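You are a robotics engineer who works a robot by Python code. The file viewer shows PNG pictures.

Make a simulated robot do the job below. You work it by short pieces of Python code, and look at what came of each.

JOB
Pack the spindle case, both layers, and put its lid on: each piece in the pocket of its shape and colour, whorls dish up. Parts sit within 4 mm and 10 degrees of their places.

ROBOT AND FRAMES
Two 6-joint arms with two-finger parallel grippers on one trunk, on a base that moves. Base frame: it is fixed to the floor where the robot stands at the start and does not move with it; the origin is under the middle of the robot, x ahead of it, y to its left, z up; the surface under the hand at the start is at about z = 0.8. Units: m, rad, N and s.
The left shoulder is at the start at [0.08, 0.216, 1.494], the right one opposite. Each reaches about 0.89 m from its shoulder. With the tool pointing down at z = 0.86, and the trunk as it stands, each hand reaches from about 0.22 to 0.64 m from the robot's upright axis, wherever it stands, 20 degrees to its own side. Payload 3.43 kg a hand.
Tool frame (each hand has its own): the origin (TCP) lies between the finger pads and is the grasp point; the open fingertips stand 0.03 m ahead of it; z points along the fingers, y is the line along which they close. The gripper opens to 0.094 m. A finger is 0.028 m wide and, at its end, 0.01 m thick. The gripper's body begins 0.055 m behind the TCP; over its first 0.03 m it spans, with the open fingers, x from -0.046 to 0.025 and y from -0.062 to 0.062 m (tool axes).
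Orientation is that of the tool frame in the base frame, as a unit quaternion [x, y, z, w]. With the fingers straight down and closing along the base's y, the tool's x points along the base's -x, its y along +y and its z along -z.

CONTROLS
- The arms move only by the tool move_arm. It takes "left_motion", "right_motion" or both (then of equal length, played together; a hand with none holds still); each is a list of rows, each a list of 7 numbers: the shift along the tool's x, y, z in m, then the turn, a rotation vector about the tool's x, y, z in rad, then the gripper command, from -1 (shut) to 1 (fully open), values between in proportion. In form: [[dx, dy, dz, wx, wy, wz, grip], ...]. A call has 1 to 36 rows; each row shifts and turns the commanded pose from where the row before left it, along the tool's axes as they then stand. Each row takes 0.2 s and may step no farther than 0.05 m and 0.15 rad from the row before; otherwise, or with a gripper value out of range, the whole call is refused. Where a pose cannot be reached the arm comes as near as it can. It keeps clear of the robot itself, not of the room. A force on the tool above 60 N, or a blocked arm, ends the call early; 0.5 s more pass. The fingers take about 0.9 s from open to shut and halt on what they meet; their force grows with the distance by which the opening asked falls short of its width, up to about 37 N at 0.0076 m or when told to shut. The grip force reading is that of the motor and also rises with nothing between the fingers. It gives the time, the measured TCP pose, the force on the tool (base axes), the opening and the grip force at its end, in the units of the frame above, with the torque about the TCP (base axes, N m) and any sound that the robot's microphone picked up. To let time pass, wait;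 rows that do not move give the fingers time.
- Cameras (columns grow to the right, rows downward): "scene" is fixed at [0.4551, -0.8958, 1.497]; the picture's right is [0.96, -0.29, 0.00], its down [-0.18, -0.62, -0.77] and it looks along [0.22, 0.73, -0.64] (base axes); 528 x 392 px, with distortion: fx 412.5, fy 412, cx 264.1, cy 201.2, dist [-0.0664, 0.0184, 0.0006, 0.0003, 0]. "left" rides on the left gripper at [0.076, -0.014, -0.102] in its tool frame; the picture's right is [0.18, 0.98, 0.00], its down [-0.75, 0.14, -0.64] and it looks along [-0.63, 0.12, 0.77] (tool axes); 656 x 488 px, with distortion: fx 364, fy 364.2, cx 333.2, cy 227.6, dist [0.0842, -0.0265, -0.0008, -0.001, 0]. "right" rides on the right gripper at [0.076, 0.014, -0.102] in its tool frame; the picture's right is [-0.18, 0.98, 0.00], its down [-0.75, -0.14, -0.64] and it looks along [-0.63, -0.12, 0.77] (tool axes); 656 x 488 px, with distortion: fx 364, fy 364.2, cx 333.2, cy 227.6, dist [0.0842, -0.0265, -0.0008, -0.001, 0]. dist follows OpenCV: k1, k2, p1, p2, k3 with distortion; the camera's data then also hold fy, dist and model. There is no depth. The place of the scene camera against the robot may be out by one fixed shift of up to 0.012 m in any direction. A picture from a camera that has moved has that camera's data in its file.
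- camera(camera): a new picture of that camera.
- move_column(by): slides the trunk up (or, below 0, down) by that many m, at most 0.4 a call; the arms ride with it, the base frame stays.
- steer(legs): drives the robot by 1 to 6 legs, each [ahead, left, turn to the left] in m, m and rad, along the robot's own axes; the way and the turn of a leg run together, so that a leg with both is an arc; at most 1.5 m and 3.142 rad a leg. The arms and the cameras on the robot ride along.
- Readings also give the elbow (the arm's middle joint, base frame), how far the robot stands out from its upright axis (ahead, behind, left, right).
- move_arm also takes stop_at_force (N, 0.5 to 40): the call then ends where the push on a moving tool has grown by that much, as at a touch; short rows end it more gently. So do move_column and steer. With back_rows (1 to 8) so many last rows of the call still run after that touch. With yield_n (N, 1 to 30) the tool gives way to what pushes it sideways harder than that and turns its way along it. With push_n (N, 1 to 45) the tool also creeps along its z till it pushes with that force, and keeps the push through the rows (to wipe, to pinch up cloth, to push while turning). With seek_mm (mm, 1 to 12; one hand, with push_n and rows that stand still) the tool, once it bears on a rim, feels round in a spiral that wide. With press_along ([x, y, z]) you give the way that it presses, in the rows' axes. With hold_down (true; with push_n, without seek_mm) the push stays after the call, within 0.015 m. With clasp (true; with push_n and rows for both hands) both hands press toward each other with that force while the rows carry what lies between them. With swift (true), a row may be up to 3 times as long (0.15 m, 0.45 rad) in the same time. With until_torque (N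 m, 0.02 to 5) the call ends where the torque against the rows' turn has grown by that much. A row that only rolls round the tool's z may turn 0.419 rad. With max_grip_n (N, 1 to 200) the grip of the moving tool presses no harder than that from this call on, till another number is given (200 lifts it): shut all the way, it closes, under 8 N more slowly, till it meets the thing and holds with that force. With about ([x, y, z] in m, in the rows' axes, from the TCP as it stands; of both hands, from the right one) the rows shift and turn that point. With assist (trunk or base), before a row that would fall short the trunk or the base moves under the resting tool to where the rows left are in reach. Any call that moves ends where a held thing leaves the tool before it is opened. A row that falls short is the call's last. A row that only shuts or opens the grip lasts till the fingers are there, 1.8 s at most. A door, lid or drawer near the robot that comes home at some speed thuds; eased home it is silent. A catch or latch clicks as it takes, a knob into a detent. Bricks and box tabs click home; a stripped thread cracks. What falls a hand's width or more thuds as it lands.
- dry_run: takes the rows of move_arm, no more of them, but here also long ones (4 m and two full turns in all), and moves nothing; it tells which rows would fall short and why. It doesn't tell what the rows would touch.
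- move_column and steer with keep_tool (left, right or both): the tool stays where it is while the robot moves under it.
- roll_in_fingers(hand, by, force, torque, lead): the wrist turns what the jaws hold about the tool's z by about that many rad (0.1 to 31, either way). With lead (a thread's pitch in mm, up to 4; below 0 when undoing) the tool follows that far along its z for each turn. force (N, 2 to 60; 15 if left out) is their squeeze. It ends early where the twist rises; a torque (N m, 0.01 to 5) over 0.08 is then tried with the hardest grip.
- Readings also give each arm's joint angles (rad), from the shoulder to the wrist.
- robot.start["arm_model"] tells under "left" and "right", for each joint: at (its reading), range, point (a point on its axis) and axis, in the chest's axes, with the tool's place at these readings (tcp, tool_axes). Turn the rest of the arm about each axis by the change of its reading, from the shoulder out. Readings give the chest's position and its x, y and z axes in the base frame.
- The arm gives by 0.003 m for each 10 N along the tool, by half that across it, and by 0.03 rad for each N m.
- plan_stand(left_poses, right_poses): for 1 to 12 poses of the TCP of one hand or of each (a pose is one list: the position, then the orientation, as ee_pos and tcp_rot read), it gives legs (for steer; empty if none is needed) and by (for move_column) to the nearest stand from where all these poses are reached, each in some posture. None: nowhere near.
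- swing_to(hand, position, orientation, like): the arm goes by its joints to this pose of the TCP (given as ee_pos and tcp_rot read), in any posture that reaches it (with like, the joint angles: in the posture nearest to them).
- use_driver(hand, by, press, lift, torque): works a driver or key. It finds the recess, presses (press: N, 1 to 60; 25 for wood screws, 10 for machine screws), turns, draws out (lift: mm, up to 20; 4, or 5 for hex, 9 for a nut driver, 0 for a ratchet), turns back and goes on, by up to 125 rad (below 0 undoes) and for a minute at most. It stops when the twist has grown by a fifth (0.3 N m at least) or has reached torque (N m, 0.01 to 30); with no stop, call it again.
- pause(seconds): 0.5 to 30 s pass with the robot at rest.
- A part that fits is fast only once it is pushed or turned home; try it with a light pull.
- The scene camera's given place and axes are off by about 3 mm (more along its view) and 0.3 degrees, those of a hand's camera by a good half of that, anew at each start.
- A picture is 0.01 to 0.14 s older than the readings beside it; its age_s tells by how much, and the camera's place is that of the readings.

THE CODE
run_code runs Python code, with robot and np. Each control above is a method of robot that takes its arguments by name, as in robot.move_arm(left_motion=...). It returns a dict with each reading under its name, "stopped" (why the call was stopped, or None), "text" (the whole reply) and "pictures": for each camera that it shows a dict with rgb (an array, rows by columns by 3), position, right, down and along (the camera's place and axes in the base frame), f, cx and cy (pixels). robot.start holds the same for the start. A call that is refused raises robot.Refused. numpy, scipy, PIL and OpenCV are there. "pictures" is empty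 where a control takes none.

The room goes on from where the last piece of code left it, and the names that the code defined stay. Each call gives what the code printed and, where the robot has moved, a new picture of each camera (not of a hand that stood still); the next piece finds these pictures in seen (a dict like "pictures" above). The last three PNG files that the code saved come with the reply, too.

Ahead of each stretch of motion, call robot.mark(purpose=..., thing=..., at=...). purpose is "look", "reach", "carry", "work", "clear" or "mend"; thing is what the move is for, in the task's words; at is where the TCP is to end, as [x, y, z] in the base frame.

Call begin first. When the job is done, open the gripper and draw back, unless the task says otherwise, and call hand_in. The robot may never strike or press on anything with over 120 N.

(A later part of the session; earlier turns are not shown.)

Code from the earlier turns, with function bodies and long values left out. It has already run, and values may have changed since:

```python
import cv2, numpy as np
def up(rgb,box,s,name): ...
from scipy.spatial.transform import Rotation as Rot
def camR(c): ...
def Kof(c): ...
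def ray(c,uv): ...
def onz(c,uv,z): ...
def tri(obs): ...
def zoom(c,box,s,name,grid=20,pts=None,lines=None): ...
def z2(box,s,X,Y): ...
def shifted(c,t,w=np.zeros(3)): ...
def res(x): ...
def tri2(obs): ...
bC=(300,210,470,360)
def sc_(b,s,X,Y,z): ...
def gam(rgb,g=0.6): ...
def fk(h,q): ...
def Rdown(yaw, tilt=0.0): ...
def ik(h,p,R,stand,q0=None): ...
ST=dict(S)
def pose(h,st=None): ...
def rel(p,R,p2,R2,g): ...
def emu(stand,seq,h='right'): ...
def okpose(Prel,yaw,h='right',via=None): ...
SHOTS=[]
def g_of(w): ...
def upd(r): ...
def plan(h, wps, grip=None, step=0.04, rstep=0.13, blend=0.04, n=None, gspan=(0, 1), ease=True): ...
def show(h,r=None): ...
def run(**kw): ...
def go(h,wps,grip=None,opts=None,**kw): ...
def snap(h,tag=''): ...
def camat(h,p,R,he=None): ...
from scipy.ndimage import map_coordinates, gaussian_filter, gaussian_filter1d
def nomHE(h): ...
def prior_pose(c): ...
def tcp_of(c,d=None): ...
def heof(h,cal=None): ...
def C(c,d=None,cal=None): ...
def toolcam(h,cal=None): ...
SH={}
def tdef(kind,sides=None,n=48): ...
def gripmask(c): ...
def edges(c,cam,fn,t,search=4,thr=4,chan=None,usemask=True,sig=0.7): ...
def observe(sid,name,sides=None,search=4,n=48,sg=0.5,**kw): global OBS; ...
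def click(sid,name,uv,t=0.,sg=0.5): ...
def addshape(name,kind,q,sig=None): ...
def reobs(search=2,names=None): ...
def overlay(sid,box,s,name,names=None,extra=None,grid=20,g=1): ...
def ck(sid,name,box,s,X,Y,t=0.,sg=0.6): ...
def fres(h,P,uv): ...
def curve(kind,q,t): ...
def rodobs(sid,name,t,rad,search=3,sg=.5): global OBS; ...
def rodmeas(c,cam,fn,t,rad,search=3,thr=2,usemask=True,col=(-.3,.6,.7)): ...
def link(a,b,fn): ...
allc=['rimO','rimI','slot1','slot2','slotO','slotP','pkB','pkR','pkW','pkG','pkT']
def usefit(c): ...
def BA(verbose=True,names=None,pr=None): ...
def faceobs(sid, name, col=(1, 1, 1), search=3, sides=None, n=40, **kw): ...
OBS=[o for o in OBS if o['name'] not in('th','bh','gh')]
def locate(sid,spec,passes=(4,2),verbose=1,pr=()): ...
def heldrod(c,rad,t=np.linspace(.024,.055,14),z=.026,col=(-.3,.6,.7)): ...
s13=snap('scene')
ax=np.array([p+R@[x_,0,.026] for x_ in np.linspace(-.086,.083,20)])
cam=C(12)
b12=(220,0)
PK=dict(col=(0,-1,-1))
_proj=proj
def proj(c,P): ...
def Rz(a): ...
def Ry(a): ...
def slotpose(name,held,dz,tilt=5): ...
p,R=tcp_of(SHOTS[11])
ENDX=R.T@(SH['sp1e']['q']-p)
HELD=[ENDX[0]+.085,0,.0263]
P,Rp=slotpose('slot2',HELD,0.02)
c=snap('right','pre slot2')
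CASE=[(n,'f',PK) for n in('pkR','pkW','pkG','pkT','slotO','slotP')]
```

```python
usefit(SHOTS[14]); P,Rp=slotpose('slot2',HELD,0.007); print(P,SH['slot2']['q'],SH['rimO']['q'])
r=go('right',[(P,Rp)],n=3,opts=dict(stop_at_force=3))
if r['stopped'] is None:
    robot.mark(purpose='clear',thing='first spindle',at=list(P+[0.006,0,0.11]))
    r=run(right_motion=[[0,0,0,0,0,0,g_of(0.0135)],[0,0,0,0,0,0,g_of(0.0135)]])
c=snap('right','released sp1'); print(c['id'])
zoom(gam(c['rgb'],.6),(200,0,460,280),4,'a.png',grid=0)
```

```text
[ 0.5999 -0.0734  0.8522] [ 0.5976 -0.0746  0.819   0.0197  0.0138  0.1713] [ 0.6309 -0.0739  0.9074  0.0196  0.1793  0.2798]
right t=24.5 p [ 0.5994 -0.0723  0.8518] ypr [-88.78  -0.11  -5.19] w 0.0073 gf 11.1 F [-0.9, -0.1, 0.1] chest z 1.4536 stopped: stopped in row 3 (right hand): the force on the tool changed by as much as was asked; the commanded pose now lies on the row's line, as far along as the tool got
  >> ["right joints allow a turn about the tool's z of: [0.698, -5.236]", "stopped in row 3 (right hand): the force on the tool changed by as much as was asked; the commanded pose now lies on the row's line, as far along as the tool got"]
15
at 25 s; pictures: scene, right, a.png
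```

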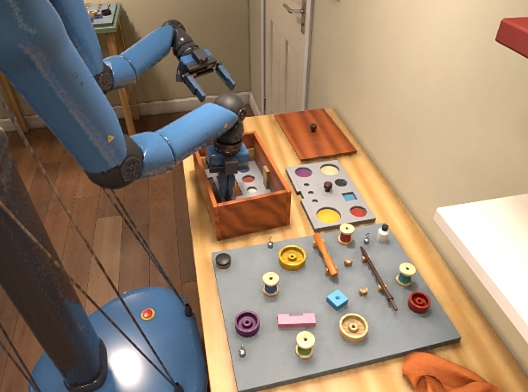

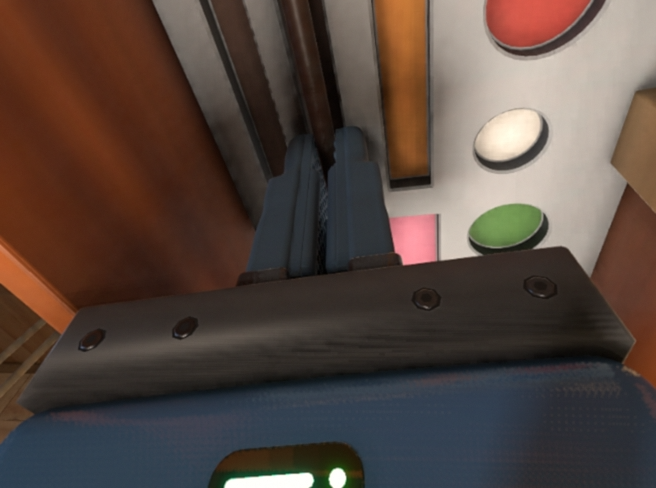

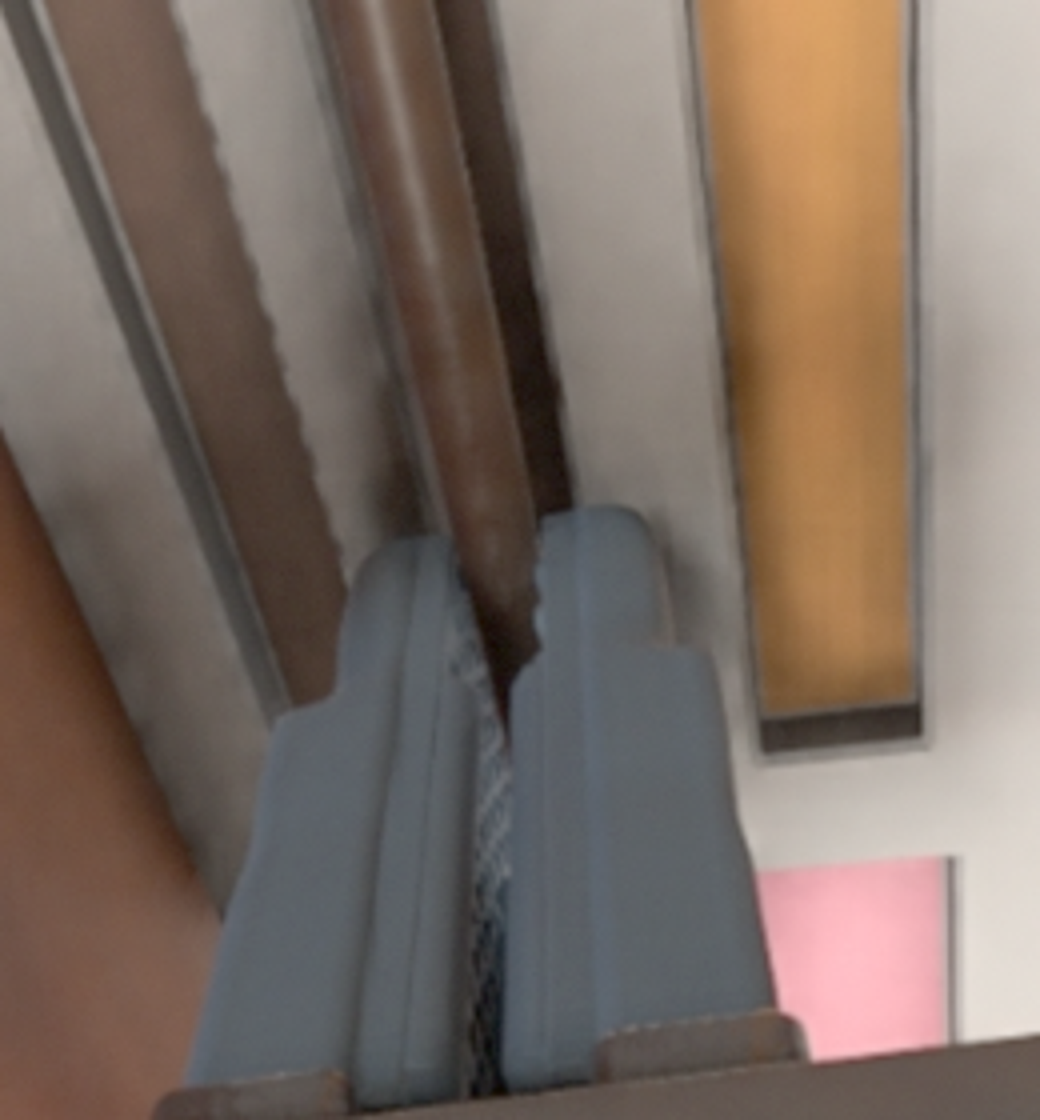

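```python
locate(15,CASE); p,R=usefit(SHOTS[15]); q=SH['slot2']['q']
print('spindle ends rel. slot',[(Rz(-q[3])@(p+R@(np.array(HELD)+[s,0,0])-q[:3])).round(4) for s in(-.085,.085)])
robot.mark(purpose='clear',thing='first spindle',at=[0.61,-0.075,0.96])
r=run(right_motion=[[0,0,-0.0005,0,0,0,g_of(0.0135)],[0,0,0,0,0,0,g_of(0.0135)]])
c=snap('right','released sp1'); print(c['id'])
zoom(gam(c['rgb'],.6),(200,0,460,280),4,'a.png',grid=0)
```

```text
shot 15 tcp [ 0.6001 -0.0723  0.8521] d [-0.09  0.38  0.02  0.12  0.09 -0.26] sd [0.41 0.42 0.45 1.16 1.15 0.97] [('pkR', 18, 0.08), ('pkW', 38, 0.28), ('pkG', 31, 0.16), ('slotO', 25, 0.09), ('slotP', 14, 0.06)]
spindle ends rel. slot [array([ 0.0002, -0.0839,  0.0071]), array([0.0001, 0.0861, 0.0067])]
right t=25.3 p [ 0.5997 -0.0726  0.8527] ypr [-88.77  -0.27  -4.87] w 0.0132 gf 0.0 F [0.4, -0.3, 0.9] chest z 1.4536 stopped: None
  >> ["right joints allow a turn about the tool's z of: [0.698, -5.236]"]
16
at 25 s; pictures: scene, right, a.png
```

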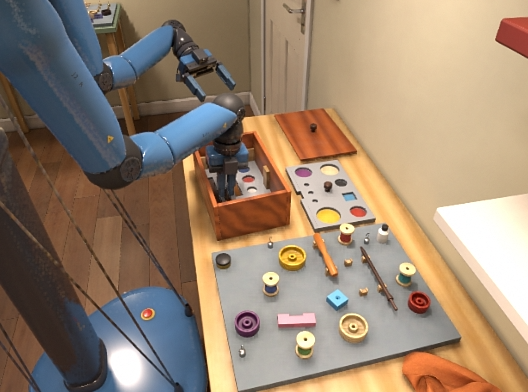

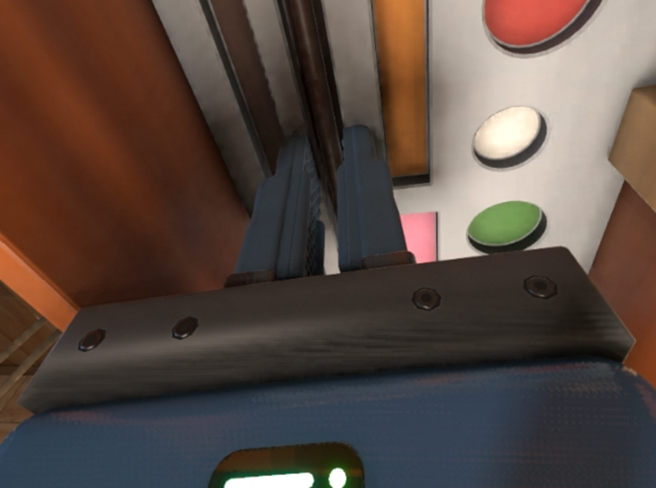

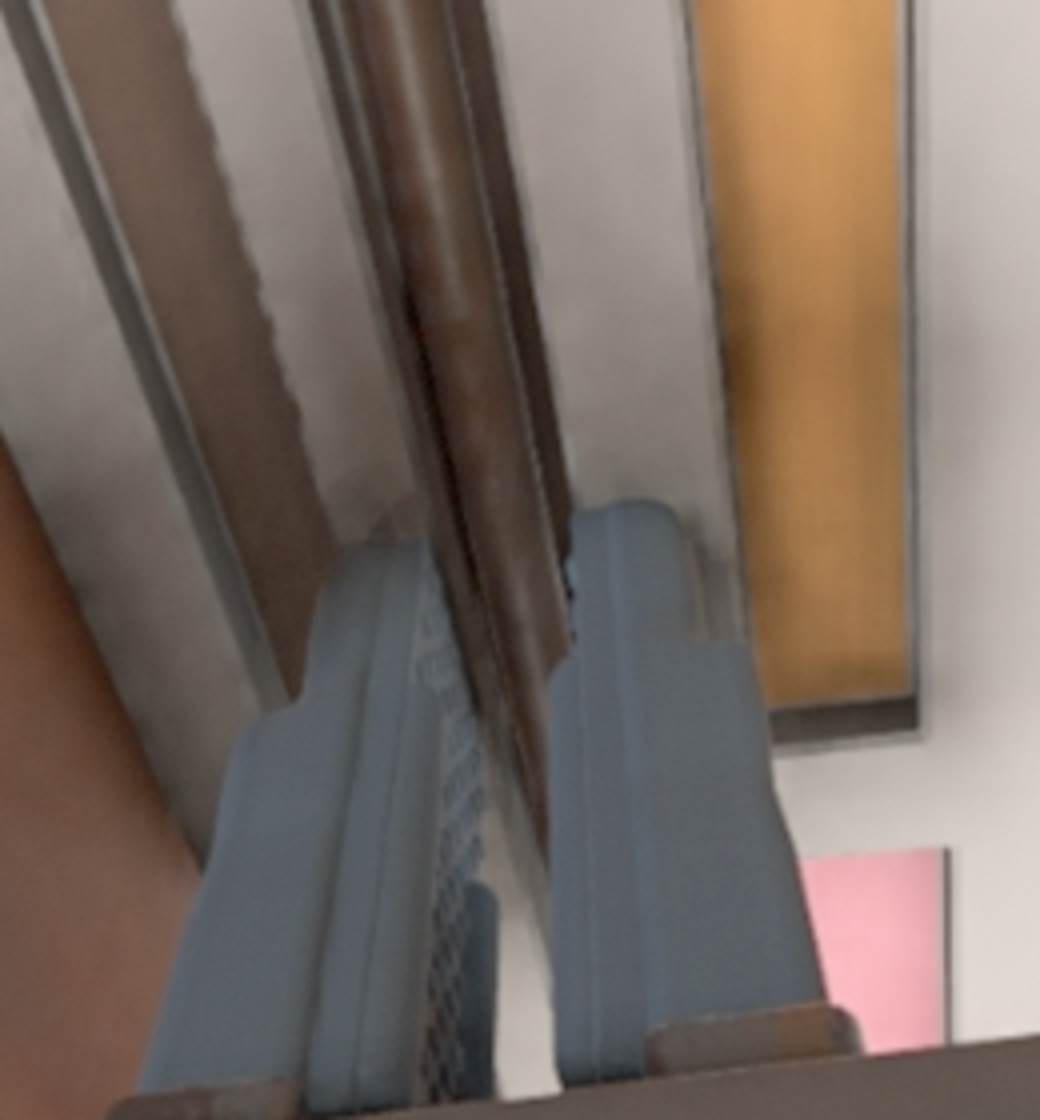

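```python
locate(16,CASE,verbose=0); p,R=usefit(SHOTS[16])
q=SH['sp2']['q']; e=SH['sp2e']['q']; t0=(e[:2]-q[:2])@[np.cos(q[3]),np.sin(q[3])]+.085
Pg=curve('line',q,np.array([t0]))[0]+[0,0,.03-.0033]; Rs=Rdown(q[3]-np.pi); print(Pg)
robot.mark(purpose='reach',thing='second spindle',at=list(Pg))
up=p-R[:,2]*0.112
r=go('right',[(up,R),((0.76,-0.33,0.965),Rs),(Pg+[0,0,.07],Rs),(Pg,Rs)],grip=g_of(0.022),gspan=(.3,.5),blend=0.06)
c=snap('right','at sp2'); print(c['id']); s=snap('scene'); print(s['id'])
locate(c['id'],[('tT','f'),('sq','e',dict(n=24)),('mat','e',dict(n=150)),('sp2','r',dict(t=np.linspace(-.035,.045,20),rad=.004))])
p,R=tcp_of(c); print('axis in tool',(curve('line',SH['sp2']['q'],np.array([-.05,0,.05]))-p)@R,'end',R.T@(SH['sp2e']['q']-p))
zoom(gam(s['rgb'],.7),(190,125,290,215),10,'a.png',grid=0)
```

```text
[ 0.8331 -0.4386  0.8597]
right t=29.3 p [ 0.8318 -0.4406  0.86  ] ypr [-93.49  -0.17  -0.32] w 0.0219 gf 0.0 F [0.7, 0.1, 0.0] chest z 1.4536 stopped: None
  >> ["right joints allow a turn about the tool's z of: [1.571, -4.363]"]
17
18
17 sp2 16 diam 0.0075
17 sp2 16 diam 0.0074
shot 17 tcp [ 0.8321 -0.4407  0.8588] d [ 0.35  0.52 -0.66  0.34  0.28 -0.39] sd [0.4  0.36 0.35 1.15 0.92 0.86] [('tT', 40, 0.16), ('sq', 32, 0.08), ('mat', 19, 0.23), ('sp2', 16, 0.11)]
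axis in tool [[-0.0452  0.0009  0.0256]
 [ 0.0048  0.0008  0.0255]
 [ 0.0548  0.0007  0.0254]] end [-0.0829  0.0013  0.0257]
at 29 s; pictures: scene, right, a.png
```

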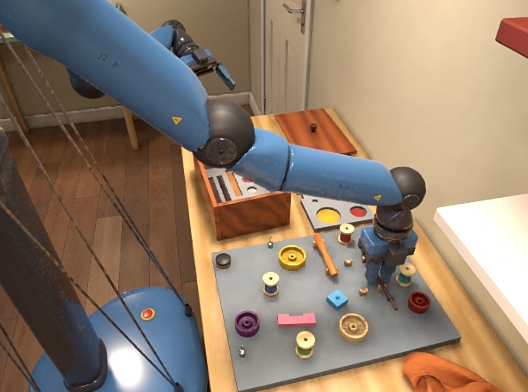

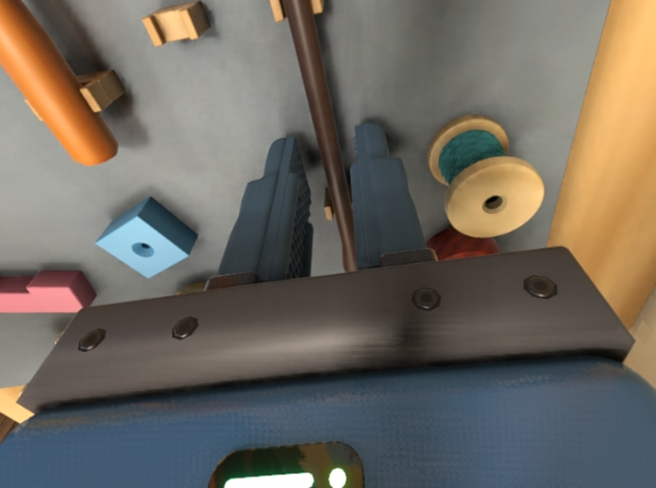

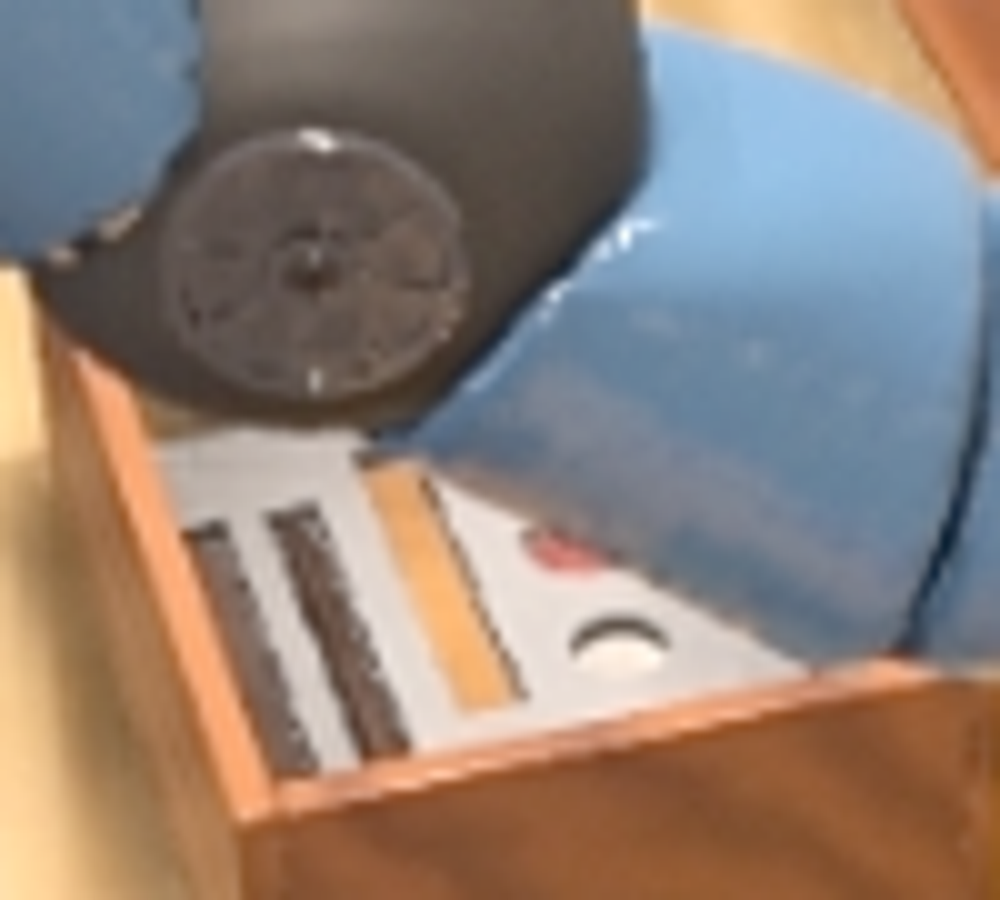

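```python
r=run(right_motion=[[0.002,0.0009,-0.0009,0,0,0,g_of(0.017)],[0,0,0,0,0,0,-1]],max_grip_n=12)
c=snap('right','closed sp2'); print(c['id'])
locate(c['id'],[('tT','f'),('sq','e',dict(n=24)),('mat','e',dict(n=150)),('pink','e',dict(sides=(0,1,3),n=24))])
p,R=usefit(c); ENDX=R.T@(SH['sp2e']['q']-p); a=R.T@(curve('line',SH['sp2']['q'],np.array([0.]))[0]-p); print(ENDX,a); print(heldrod(c,.004).mean(0))
HELD=[ENDX[0]+.085,0,a[2]]
if 0.006<ST['right_width']<0.009:
    P,Rp=slotpose('slot1',HELD,0.02)
    robot.mark(purpose='carry',thing='second spindle',at=list(P-[0,0,.013]))
    r=go('right',[(p+[0,0,.07],R),((0.77,-0.36,0.965),R),(P-Rp[:,2]*0.096+[.003,0,0],Rp)],blend=0.06)
    c=snap('right','over slot1'); print(c['id'])
    locate(c['id'],CASE+[('rimI','e',dict(n=150)),('rimO','e',dict(n=150))])
    overlay(c['id'],(140,0,656,330),2,'a.png',names=allc)
```

```text
right t=30.8 p [ 0.8321 -0.439   0.8606] ypr [-93.4   -0.18  -0.48] w 0.0069 gf 28.7 F [0.9, 0.2, -0.2] chest z 1.4536 stopped: None
  >> ["right joints allow a turn about the tool's z of: [1.571, -4.363]"]
19
shot 19 tcp [ 0.8332 -0.4385  0.8594] d [ 0.45  0.69 -0.37  0.09 -0.73  0.07] sd [0.36 0.33 0.32 1.14 0.85 0.86] [('tT', 39, 0.15), ('sq', 32, 0.07), ('mat', 20, 0.37), ('pink', 6, 0.03)]
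[-0.0851  0.0003  0.0261] [ 0.0025 -0.0002  0.026 ]
[ 0.0371 -0.0003  0.0075]
right t=34.2 p [ 0.5872 -0.0756  0.96  ] ypr [-88.79   0.05  -4.7 ] w 0.0068 gf 28.4 F [0.2, -0.9, -0.2] chest z 1.4536 stopped: None
  >> ["right joints allow a turn about the tool's z of: [0.698, -5.236]"]
20
shot 20 tcp [ 0.5879 -0.0757  0.9599] d [ 0.07 -0.02 -0.4  -0.01 -0.13 -0.08] sd [0.35 0.37 0.4  1.1  1.09 0.97] [('pkW', 39, 0.32), ('pkG', 40, 0.1), ('pkT', 40, 0.21), ('slotO', 22, 0.2), ('slotP', 52, 0.24), ('rimI', 30, 0.2), ('rimO', 23, 0.12)]
at 34 s; pictures: scene, right, a.png
```

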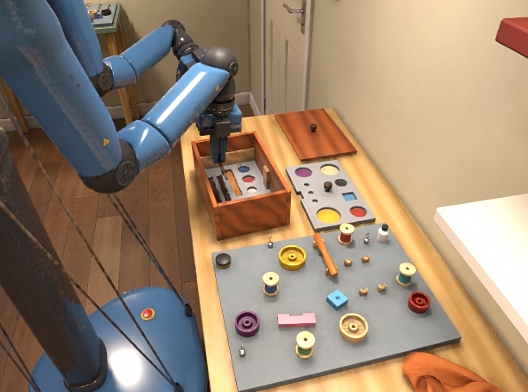

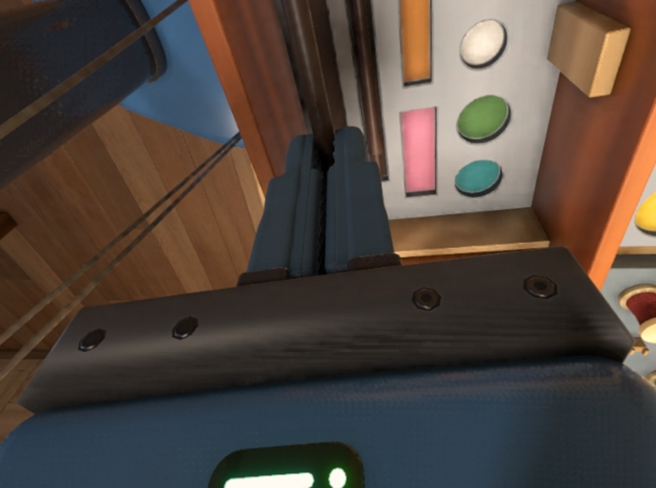

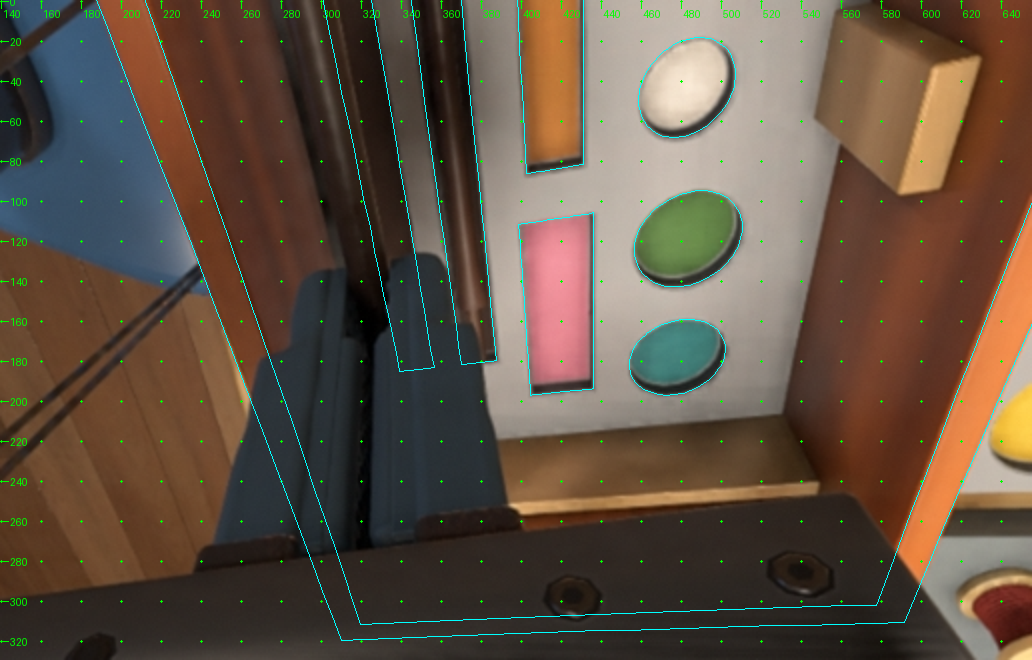

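```python
usefit(SHOTS[20]); P,Rp=slotpose('slot1',HELD,0.019)
r=go('right',[(P,Rp)],step=0.025)
c=snap('right','pre slot1'); locate(c['id'],CASE); p,R=usefit(c); q=SH['slot1']['q']
def ends(name,L): 
    p,R=pose('right'); q=SH[name]['q']; return [(Rz(-q[3])@(p+R@(np.array(HELD)+[s,0,0])-q[:3])).round(4) for s in(-L,L)]
print('ends rel. slot',ends('slot1',.085))
P,Rp=slotpose('slot1',HELD,0.0078)
r=go('right',[(P,Rp)],n=3,opts=dict(stop_at_force=4))
c=snap('right','in slot1'); locate(c['id'],CASE); p,R=usefit(c); print('ends rel. slot',ends('slot1',.085))
overlay(c['id'],(140,0,656,330),2,'a.png',names=allc,g=.6)
```

```text
right t=35.9 p [ 0.5738 -0.0744  0.8648] ypr [-88.8    0.3   -5.26] w 0.0068 gf 28.3 F [0.0, -0.1, 0.2] chest z 1.4536 stopped: None
  >> ["right joints allow a turn about the tool's z of: [0.698, -5.236]"]
shot 21 tcp [ 0.5748 -0.0743  0.8642] d [-0.46  0.33 -0.31 -0.57  0.48  0.81] sd [0.32 0.32 0.36 1.14 1.14 0.93] [('pkR', 11, 0.21), ('pkW', 38, 0.34), ('pkG', 40, 0.15), ('slotO', 26, 0.16), ('slotP', 27, 0.19)]
ends rel. slot [array([-0.0004, -0.084 ,  0.019 ]), array([-0.0009,  0.086 ,  0.0199])]
right t=37.0 p [ 0.5733 -0.0755  0.8519] ypr [-89.25  -0.37  -5.11] w 0.0068 gf 28.9 F [0.4, -0.3, 0.1] chest z 1.4536 stopped: None
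  >> ["right joints allow a turn about the tool's z of: [0.698, -5.236]"]
shot 22 tcp [ 0.5748 -0.0751  0.8527] d [ 0.47 -0.12  0.11 -0.03 -0.09  0.37] sd [0.3  0.3  0.34 1.14 1.12 0.9 ] [('pkR', 9, 0.11), ('pkW', 38, 0.26), ('pkG', 33, 0.15), ('slotO', 26, 0.1), ('slotP', 25, 0.19)]
ends rel. slot [array([-0.001 , -0.0851,  0.0085]), array([0.    , 0.0849, 0.0073])]
at 37 s; pictures: scene, right, a.png
```

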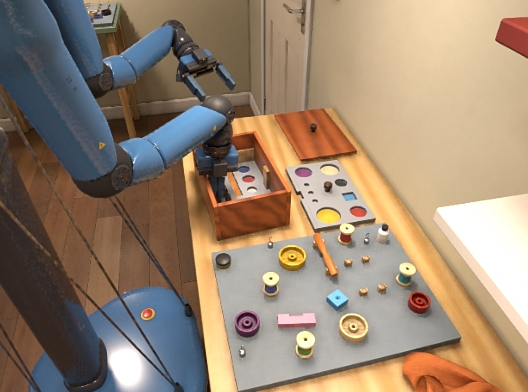

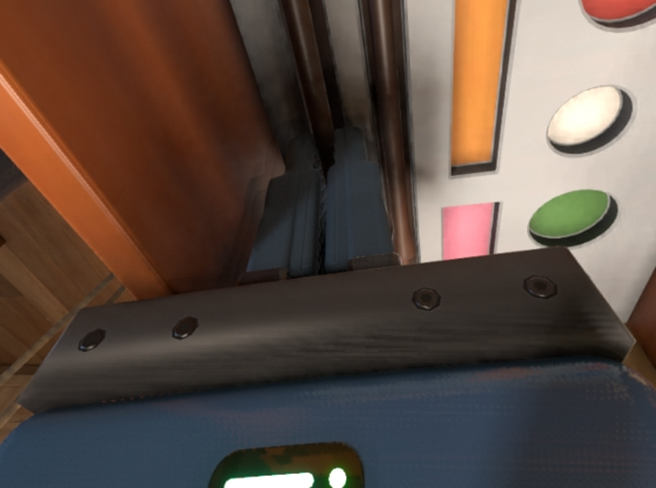

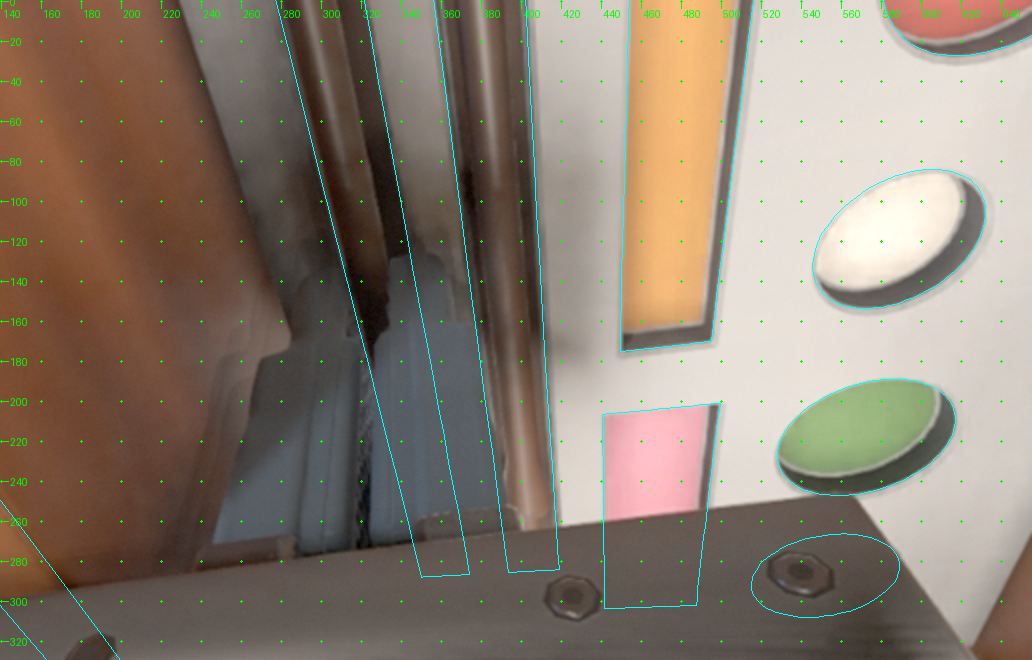

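```python
robot.mark(purpose='clear',thing='second spindle',at=[0.585,-0.075,0.96])
r=run(right_motion=[[0,0.0006,0,0,0,0,g_of(0.0125)],[0,0,0,0,0,0,g_of(0.0125)]])
c=snap('right','released sp2'); locate(c['id'],CASE); cREL=c
def rodobs(sid,name,t,rad,search=3,sg=.5,col=(-.3,.6,.7),quiet=True):
    global OBS
    c=SHOTS[sid]; e=rodmeas(c,C(c),lambda tt:curve('line',SH[name]['q'],tt),t,rad,search,col=col)
    OBS=[o for o in OBS if not(o['sid']==sid and o['name']==name)]
    if len(e)>=3:
        OBS.append(dict(sid=sid,name=name,sides='rod',t=e[:,0],uv=e[:,1:3],n=e[:,3:5],sg=sg*np.sqrt(max(1,len(e)/8)),kw=None))
        if not quiet: print(sid,name,len(e),'diam',np.median(e[:,5]).round(4))
    return e
SH['nost']['q'][:]=[.7525,-.349,.837,1.514]
for s in(8,4,2):
    for sid in(5,6,9,10,11,17,19): rodobs(sid,'nost',np.r_[np.linspace(-.056,-.025,12),np.linspace(.025,.053,12)],.008,search=s,col=(-.7,-.1,.7),quiet=s!=2)
    BA(0)
BA(1,pr=['nost'])
q=SH['nost']['q']
for sid,uvs in((5,[(389.3,121.5),(539.6,101.3)]),(6,[(394,143.5),(561,123)])):
    P=onz(C(sid),uvs,q[2]); print((P[:,:2]-q[:2])@[np.cos(q[3]),np.sin(q[3])])
ex=[curve('line',q,np.linspace(-.061,.059,30))]
overlay(6,(380,80,580,180),6,'a.png',names=[],extra=ex,grid=10); overlay(10,(80,0,260,180),5,'b.png',names=[],extra=ex)
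zoom(gam(c['rgb'],.5),(200,0,460,280),3,'c.png',grid=0)
```

```text
right t=38.0 p [ 0.5757 -0.0742  0.8531] ypr [-89.25  -0.37  -5.11] w 0.0126 gf 0.1 F [0.0, -0.2, -0.1] chest z 1.4536 stopped: None
  >> ["right joints allow a turn about the tool's z of: [0.698, -5.236]"]
shot 23 tcp [ 0.5762 -0.0751  0.8523] d [-0.16 -0.49 -0.59 -0.22  0.17 -0.06] sd [0.28 0.29 0.32 1.14 1.12 0.9 ] [('pkR', 9, 0.15), ('pkW', 38, 0.29), ('pkG', 33, 0.15), ('slotO', 26, 0.14), ('slotP', 24, 0.17)]
5 nost 20 diam 0.0151
6 nost 11 diam 0.0151
9 nost 8 diam 0.0155
10 nost 7 diam 0.0159
11 nost 7 diam 0.0159
17 nost 5 diam 0.0159
19 nost 6 diam 0.0159
right [-0.85  1.79 -1.37  2.86 -1.44  1.93] sd [0.37 0.21 0.78 0.96 0.94 1.04]
22 [ 0.5  -0.08  0.16 -0.04 -0.09  0.36] [ 0.5748 -0.075   0.8527]
23 [-0.17 -0.49 -0.6  -0.22  0.17 -0.06] [ 0.5762 -0.0751  0.8523]
nost [ 0.7528 -0.349   0.8375  1.5125] sd [0.3 0.  0.8 2.4] [(0, 16, 0.34), (5, 20, 0.1), (6, 11, 0.08), (9, 8, 0.14), (10, 7, 0.04), (11, 7, 0.03), (17, 5, 0.25), (19, 6, 0.09)]
[-0.0655  0.0575]
[-0.0655  0.058 ]
at 38 s; pictures: scene, right, a.png, b.png, c.png
```

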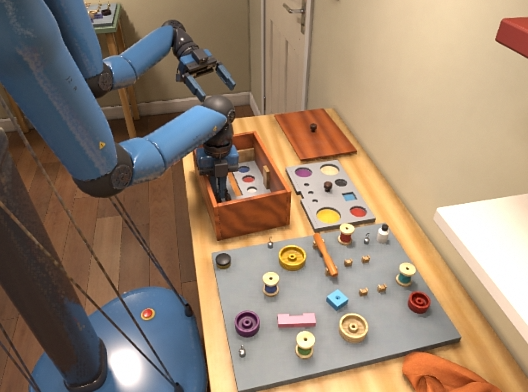

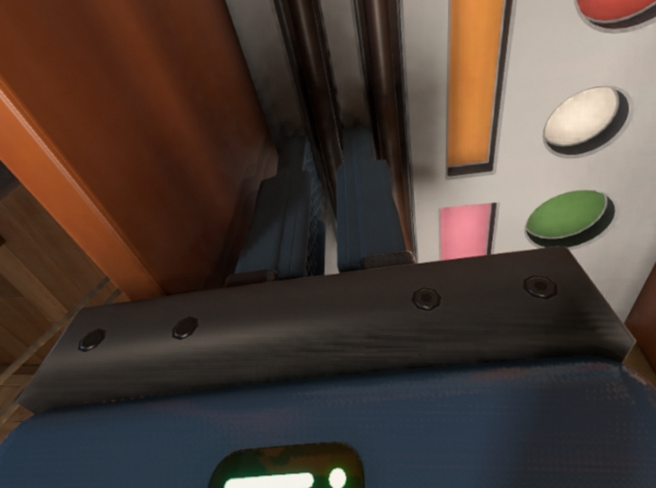

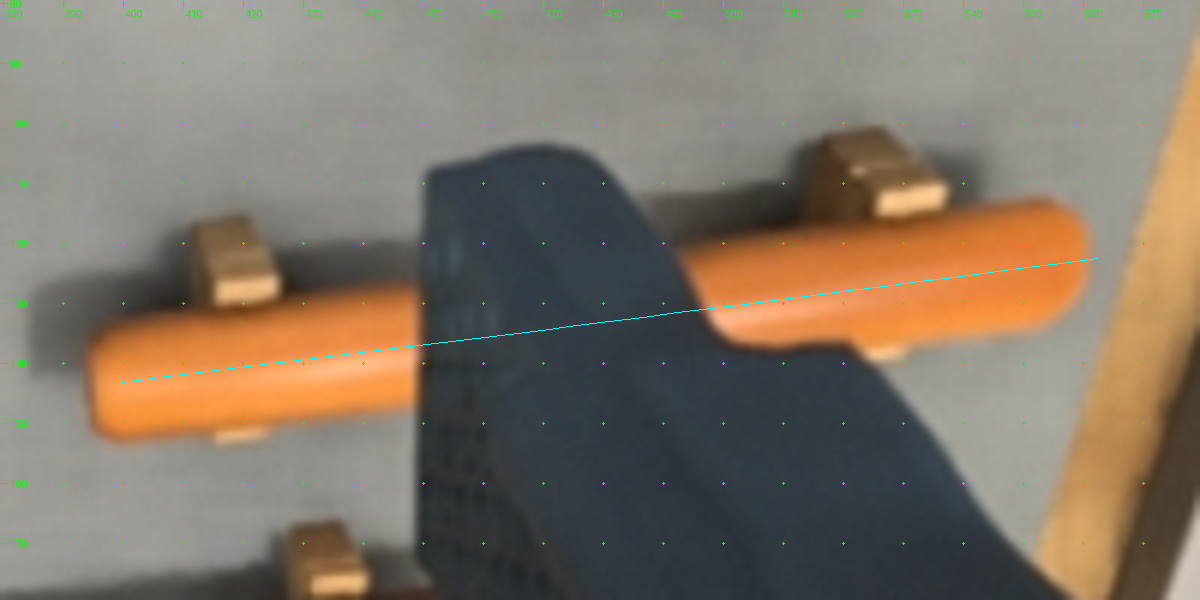

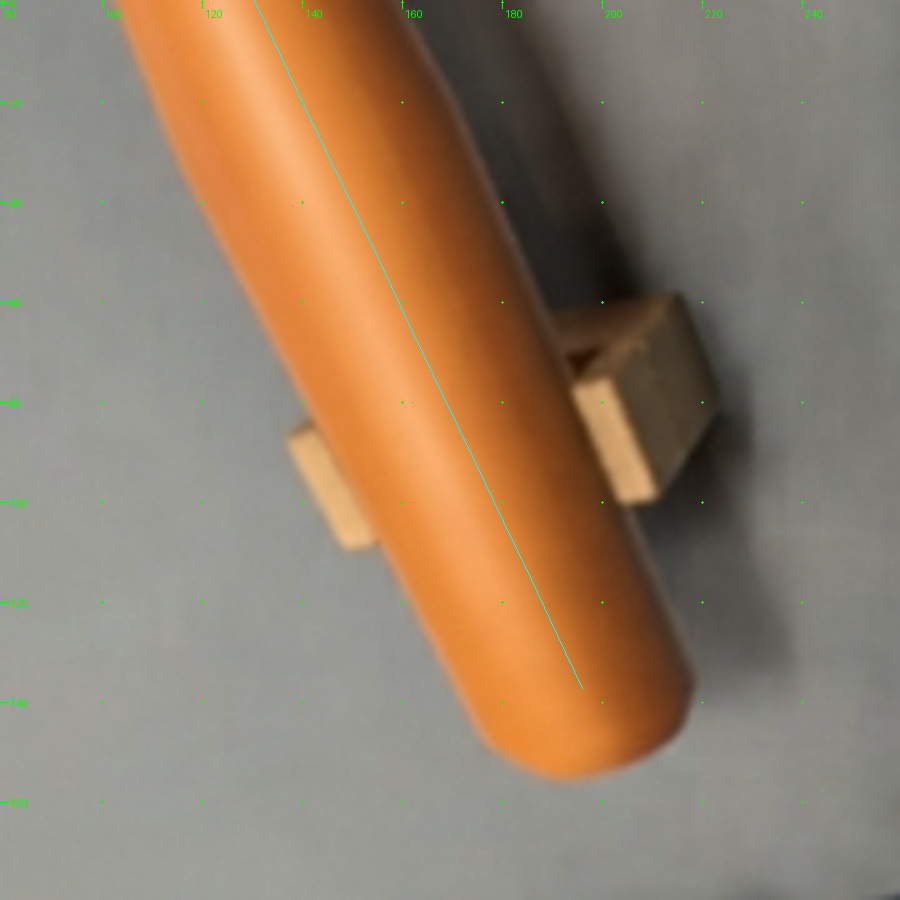

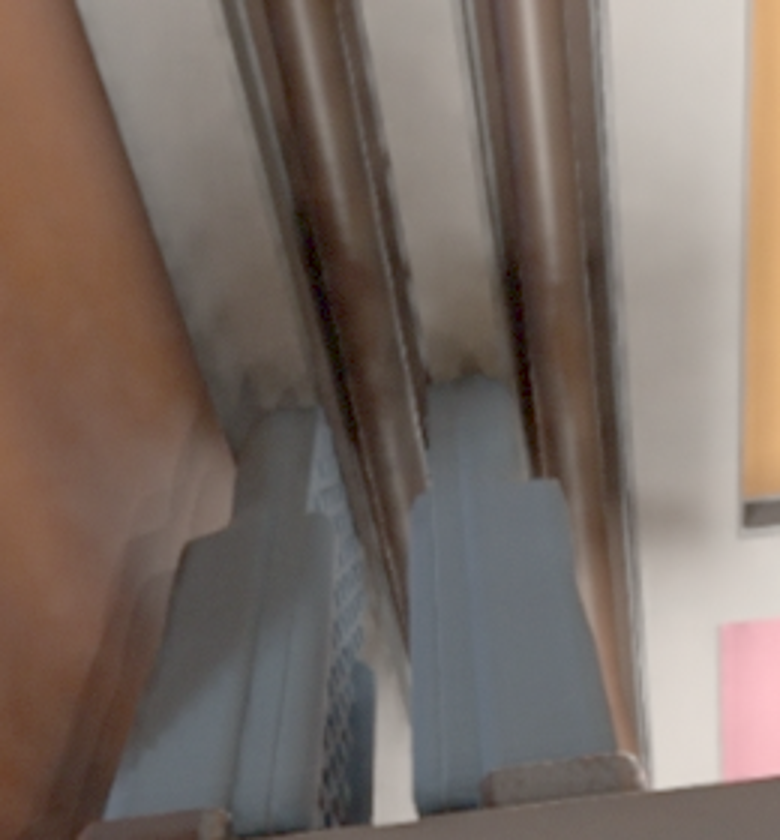

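```python
def endfit(sid,name,t0,sgn,rad=.008,rr=.002):
    c=SHOTS[sid]; cam=C(c); q=SH[name]['q']; a=np.array([np.cos(q[3]),np.sin(q[3]),0]); b=np.array([-a[1],a[0],0]); z=np.array([0,0,1.])
    th=np.linspace(0,2*np.pi,90)
    def hull(te):
        P=np.vstack([q[:3]+a*(te-sgn*d)+r_*(np.outer(np.cos(th),b)+np.outer(np.sin(th),z)) for d,r_ in[(rr*(1-np.cos(f)),rad-rr+rr*np.sin(f)) for f in np.linspace(0,np.pi/2,4)]+[(.01,rad)]])
        return proj(cam,P)
    u0=proj(cam,q[:3]+a*(t0-sgn*.006)); d=proj(cam,q[:3]+a*t0)-u0; d/=np.linalg.norm(d); nrm=np.array([-d[1],d[0]])
    img=c['rgb'].astype(float); f=img[...,0]-img[...,2]; s=np.arange(0,40,.25); Q=u0+s[:,None]*d
    pr=map_coordinates(f,[Q[:,1],Q[:,0]],order=1); se=s[np.argmin(gaussian_filter1d(pr,3,order=1))]
    def ext(te):
        H=cv2.convexHull(hull(te).astype(np.float32)); ss=np.arange(0,40,.05)
        return max(x_ for x_ in ss if cv2.pointPolygonTest(H,tuple(map(float,u0+x_*d)),False)>=0)
    e0,e1=ext(t0-.002),ext(t0+.002); return t0-.002+.004*(se-e0)/(e1-e0)
print([round(endfit(s,'nost',-.0645,-1),4) for s in(5,6,9,10,11,17,19)],[round(endfit(s,'nost',.0555,1),4) for s in(5,6)])
```

```text
[np.float64(-0.0644), np.float64(-0.0643), np.float64(-0.065), np.float64(-0.0648), np.float64(-0.0649), np.float64(-0.0649), np.float64(-0.065)] [np.float64(0.0546), np.float64(0.0545)]
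at 38 s; pictures: none, as the robot has not moved
```

```python
q=SH['nost']['q']; TN=-.005; p,R=usefit(cREL)
Pg=curve('line',q,np.array([TN]))[0]+[0,0,.0255]; Rs=Rdown(q[3]-np.pi); print(Pg)
robot.mark(purpose='reach',thing='orange stick',at=list(Pg))
up=p-R[:,2]*0.112+[.002,0,0]
r=go('right',[(up,R),((0.71,-0.28,0.965),Rs),(Pg+[0,0,.07],Rs),(Pg,Rs)],grip=g_of(0.032),gspan=(.35,.5),blend=0.06)
c=snap('right','at nost'); print(c['id'])
NT=dict(t=np.r_[np.linspace(-.056,-.025,12),np.linspace(.025,.048,12)],rad=.008)
def locate(sid,spec,passes=(5,2),verbose=1,pr=()):
    for s in passes:
        for it in spec:
            n,kind=it[0],it[1]; kw=dict(it[2]) if len(it)>2 else {}
            if kind=='e': observe(sid,n,kw.pop('sides',None),s,**kw)
            elif kind=='f': faceobs(sid,n,search=s,**kw)
            elif kind=='r': rodobs(sid,n,search=s,**kw)
        BA(0)
    c=SHOTS[sid]
    if verbose:
        print('shot',sid,'tcp',tcp_of(c)[0],'d',(c['d']*1e3).round(2),'sd',(c['sd']*1e3).round(2),[(o['name'],len(o['r']),round(float(np.median(np.abs(o['r']))),2)) for o in OBS if o['sid']==sid])
        for n in pr: print(n,SH[n]['q'],(SH[n]['sd']*1e3).round(1))
locate(c['id'],[('tT','f'),('tB','f'),('mat','e',dict(n=150)),('nost','r',dict(col=(-.7,-.1,.7),**NT))])
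p,R=tcp_of(c); print('axis in tool',(curve('line',SH['nost']['q'],np.array([-.05,0,.05])+TN)-p)@R)
overlay(c['id'],(0,0,656,330),2,'a.png')
```

```text
[ 0.7525 -0.354   0.863 ]
right t=41.4 p [ 0.7514 -0.3539  0.8615] ypr [-93.16   0.16  -0.17] w 0.0322 gf 0.0 F [-0.5, -0.5, 0.4] chest z 1.4536 stopped: None
  >> ["right joints allow a turn about the tool's z of: [1.396, -4.538]"]
24
shot 24 tcp [ 0.7523 -0.353   0.861 ] d [-0.43  0.71  0.14 -0.02  0.06 -0.4 ] sd [0.3  0.4  0.4  1.2  1.18 1.09] [('tB', 7, 0.07), ('nost', 12, 0.07)]
axis in tool [[-0.051   0.0002  0.0233]
 [-0.001   0.0003  0.0235]
 [ 0.049   0.0004  0.0236]]
at 41 s; pictures: scene, right, a.png
```

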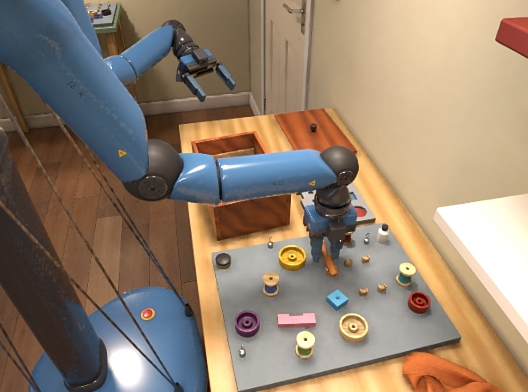

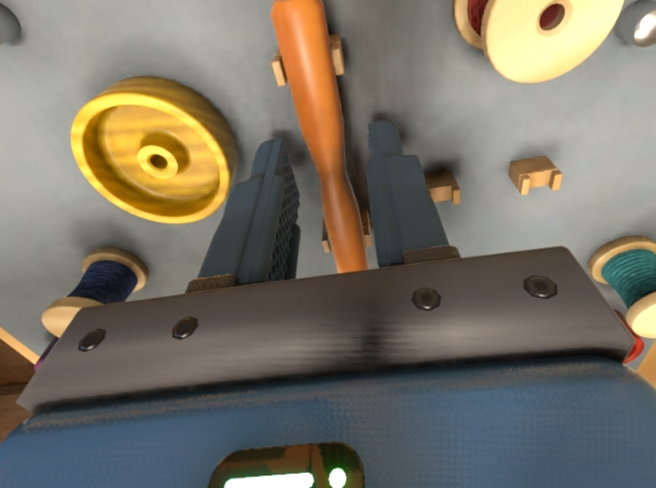

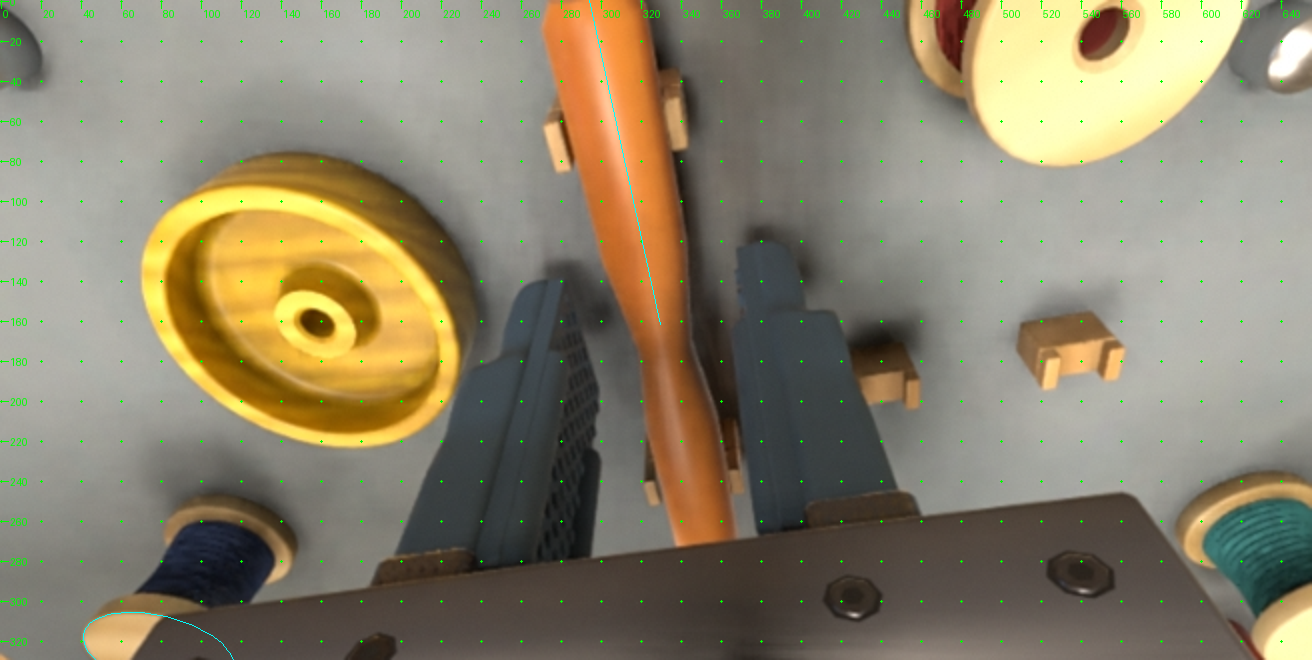

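```python
addshape('wY','circle',list(SH['yh']['q'][:2])+[.837,.0295]); addshape('wC','circle',list(SH['ch']['q'][:2])+[.837,.0265])
addshape('wP','circle',list(SH['ph']['q'][:2])+[.837,.0235]); addshape('wR','circle',list(SH['rh']['q'][:2])+[.837,.0205])
addshape('tR','circle',list(onz(C(0),z2(bC,7,329,128),.8565))+[.016])
WCOL={'wY':(1,1,-.3),'wC':(1,.8,.3),'wP':(1,0,.6),'wR':(1,-.3,-.3)}
overlay(24,(50,0,656,260),2,'a.png',names=['wY','tR']); overlay(6,(120,0,580,290),3,'b.png',names=['wY','wC','wR']); overlay(1,(300,100,420,190),6,'c.png',names=['wP'])
```

```text
at 41 s; pictures: a.png, b.png, c.png
```

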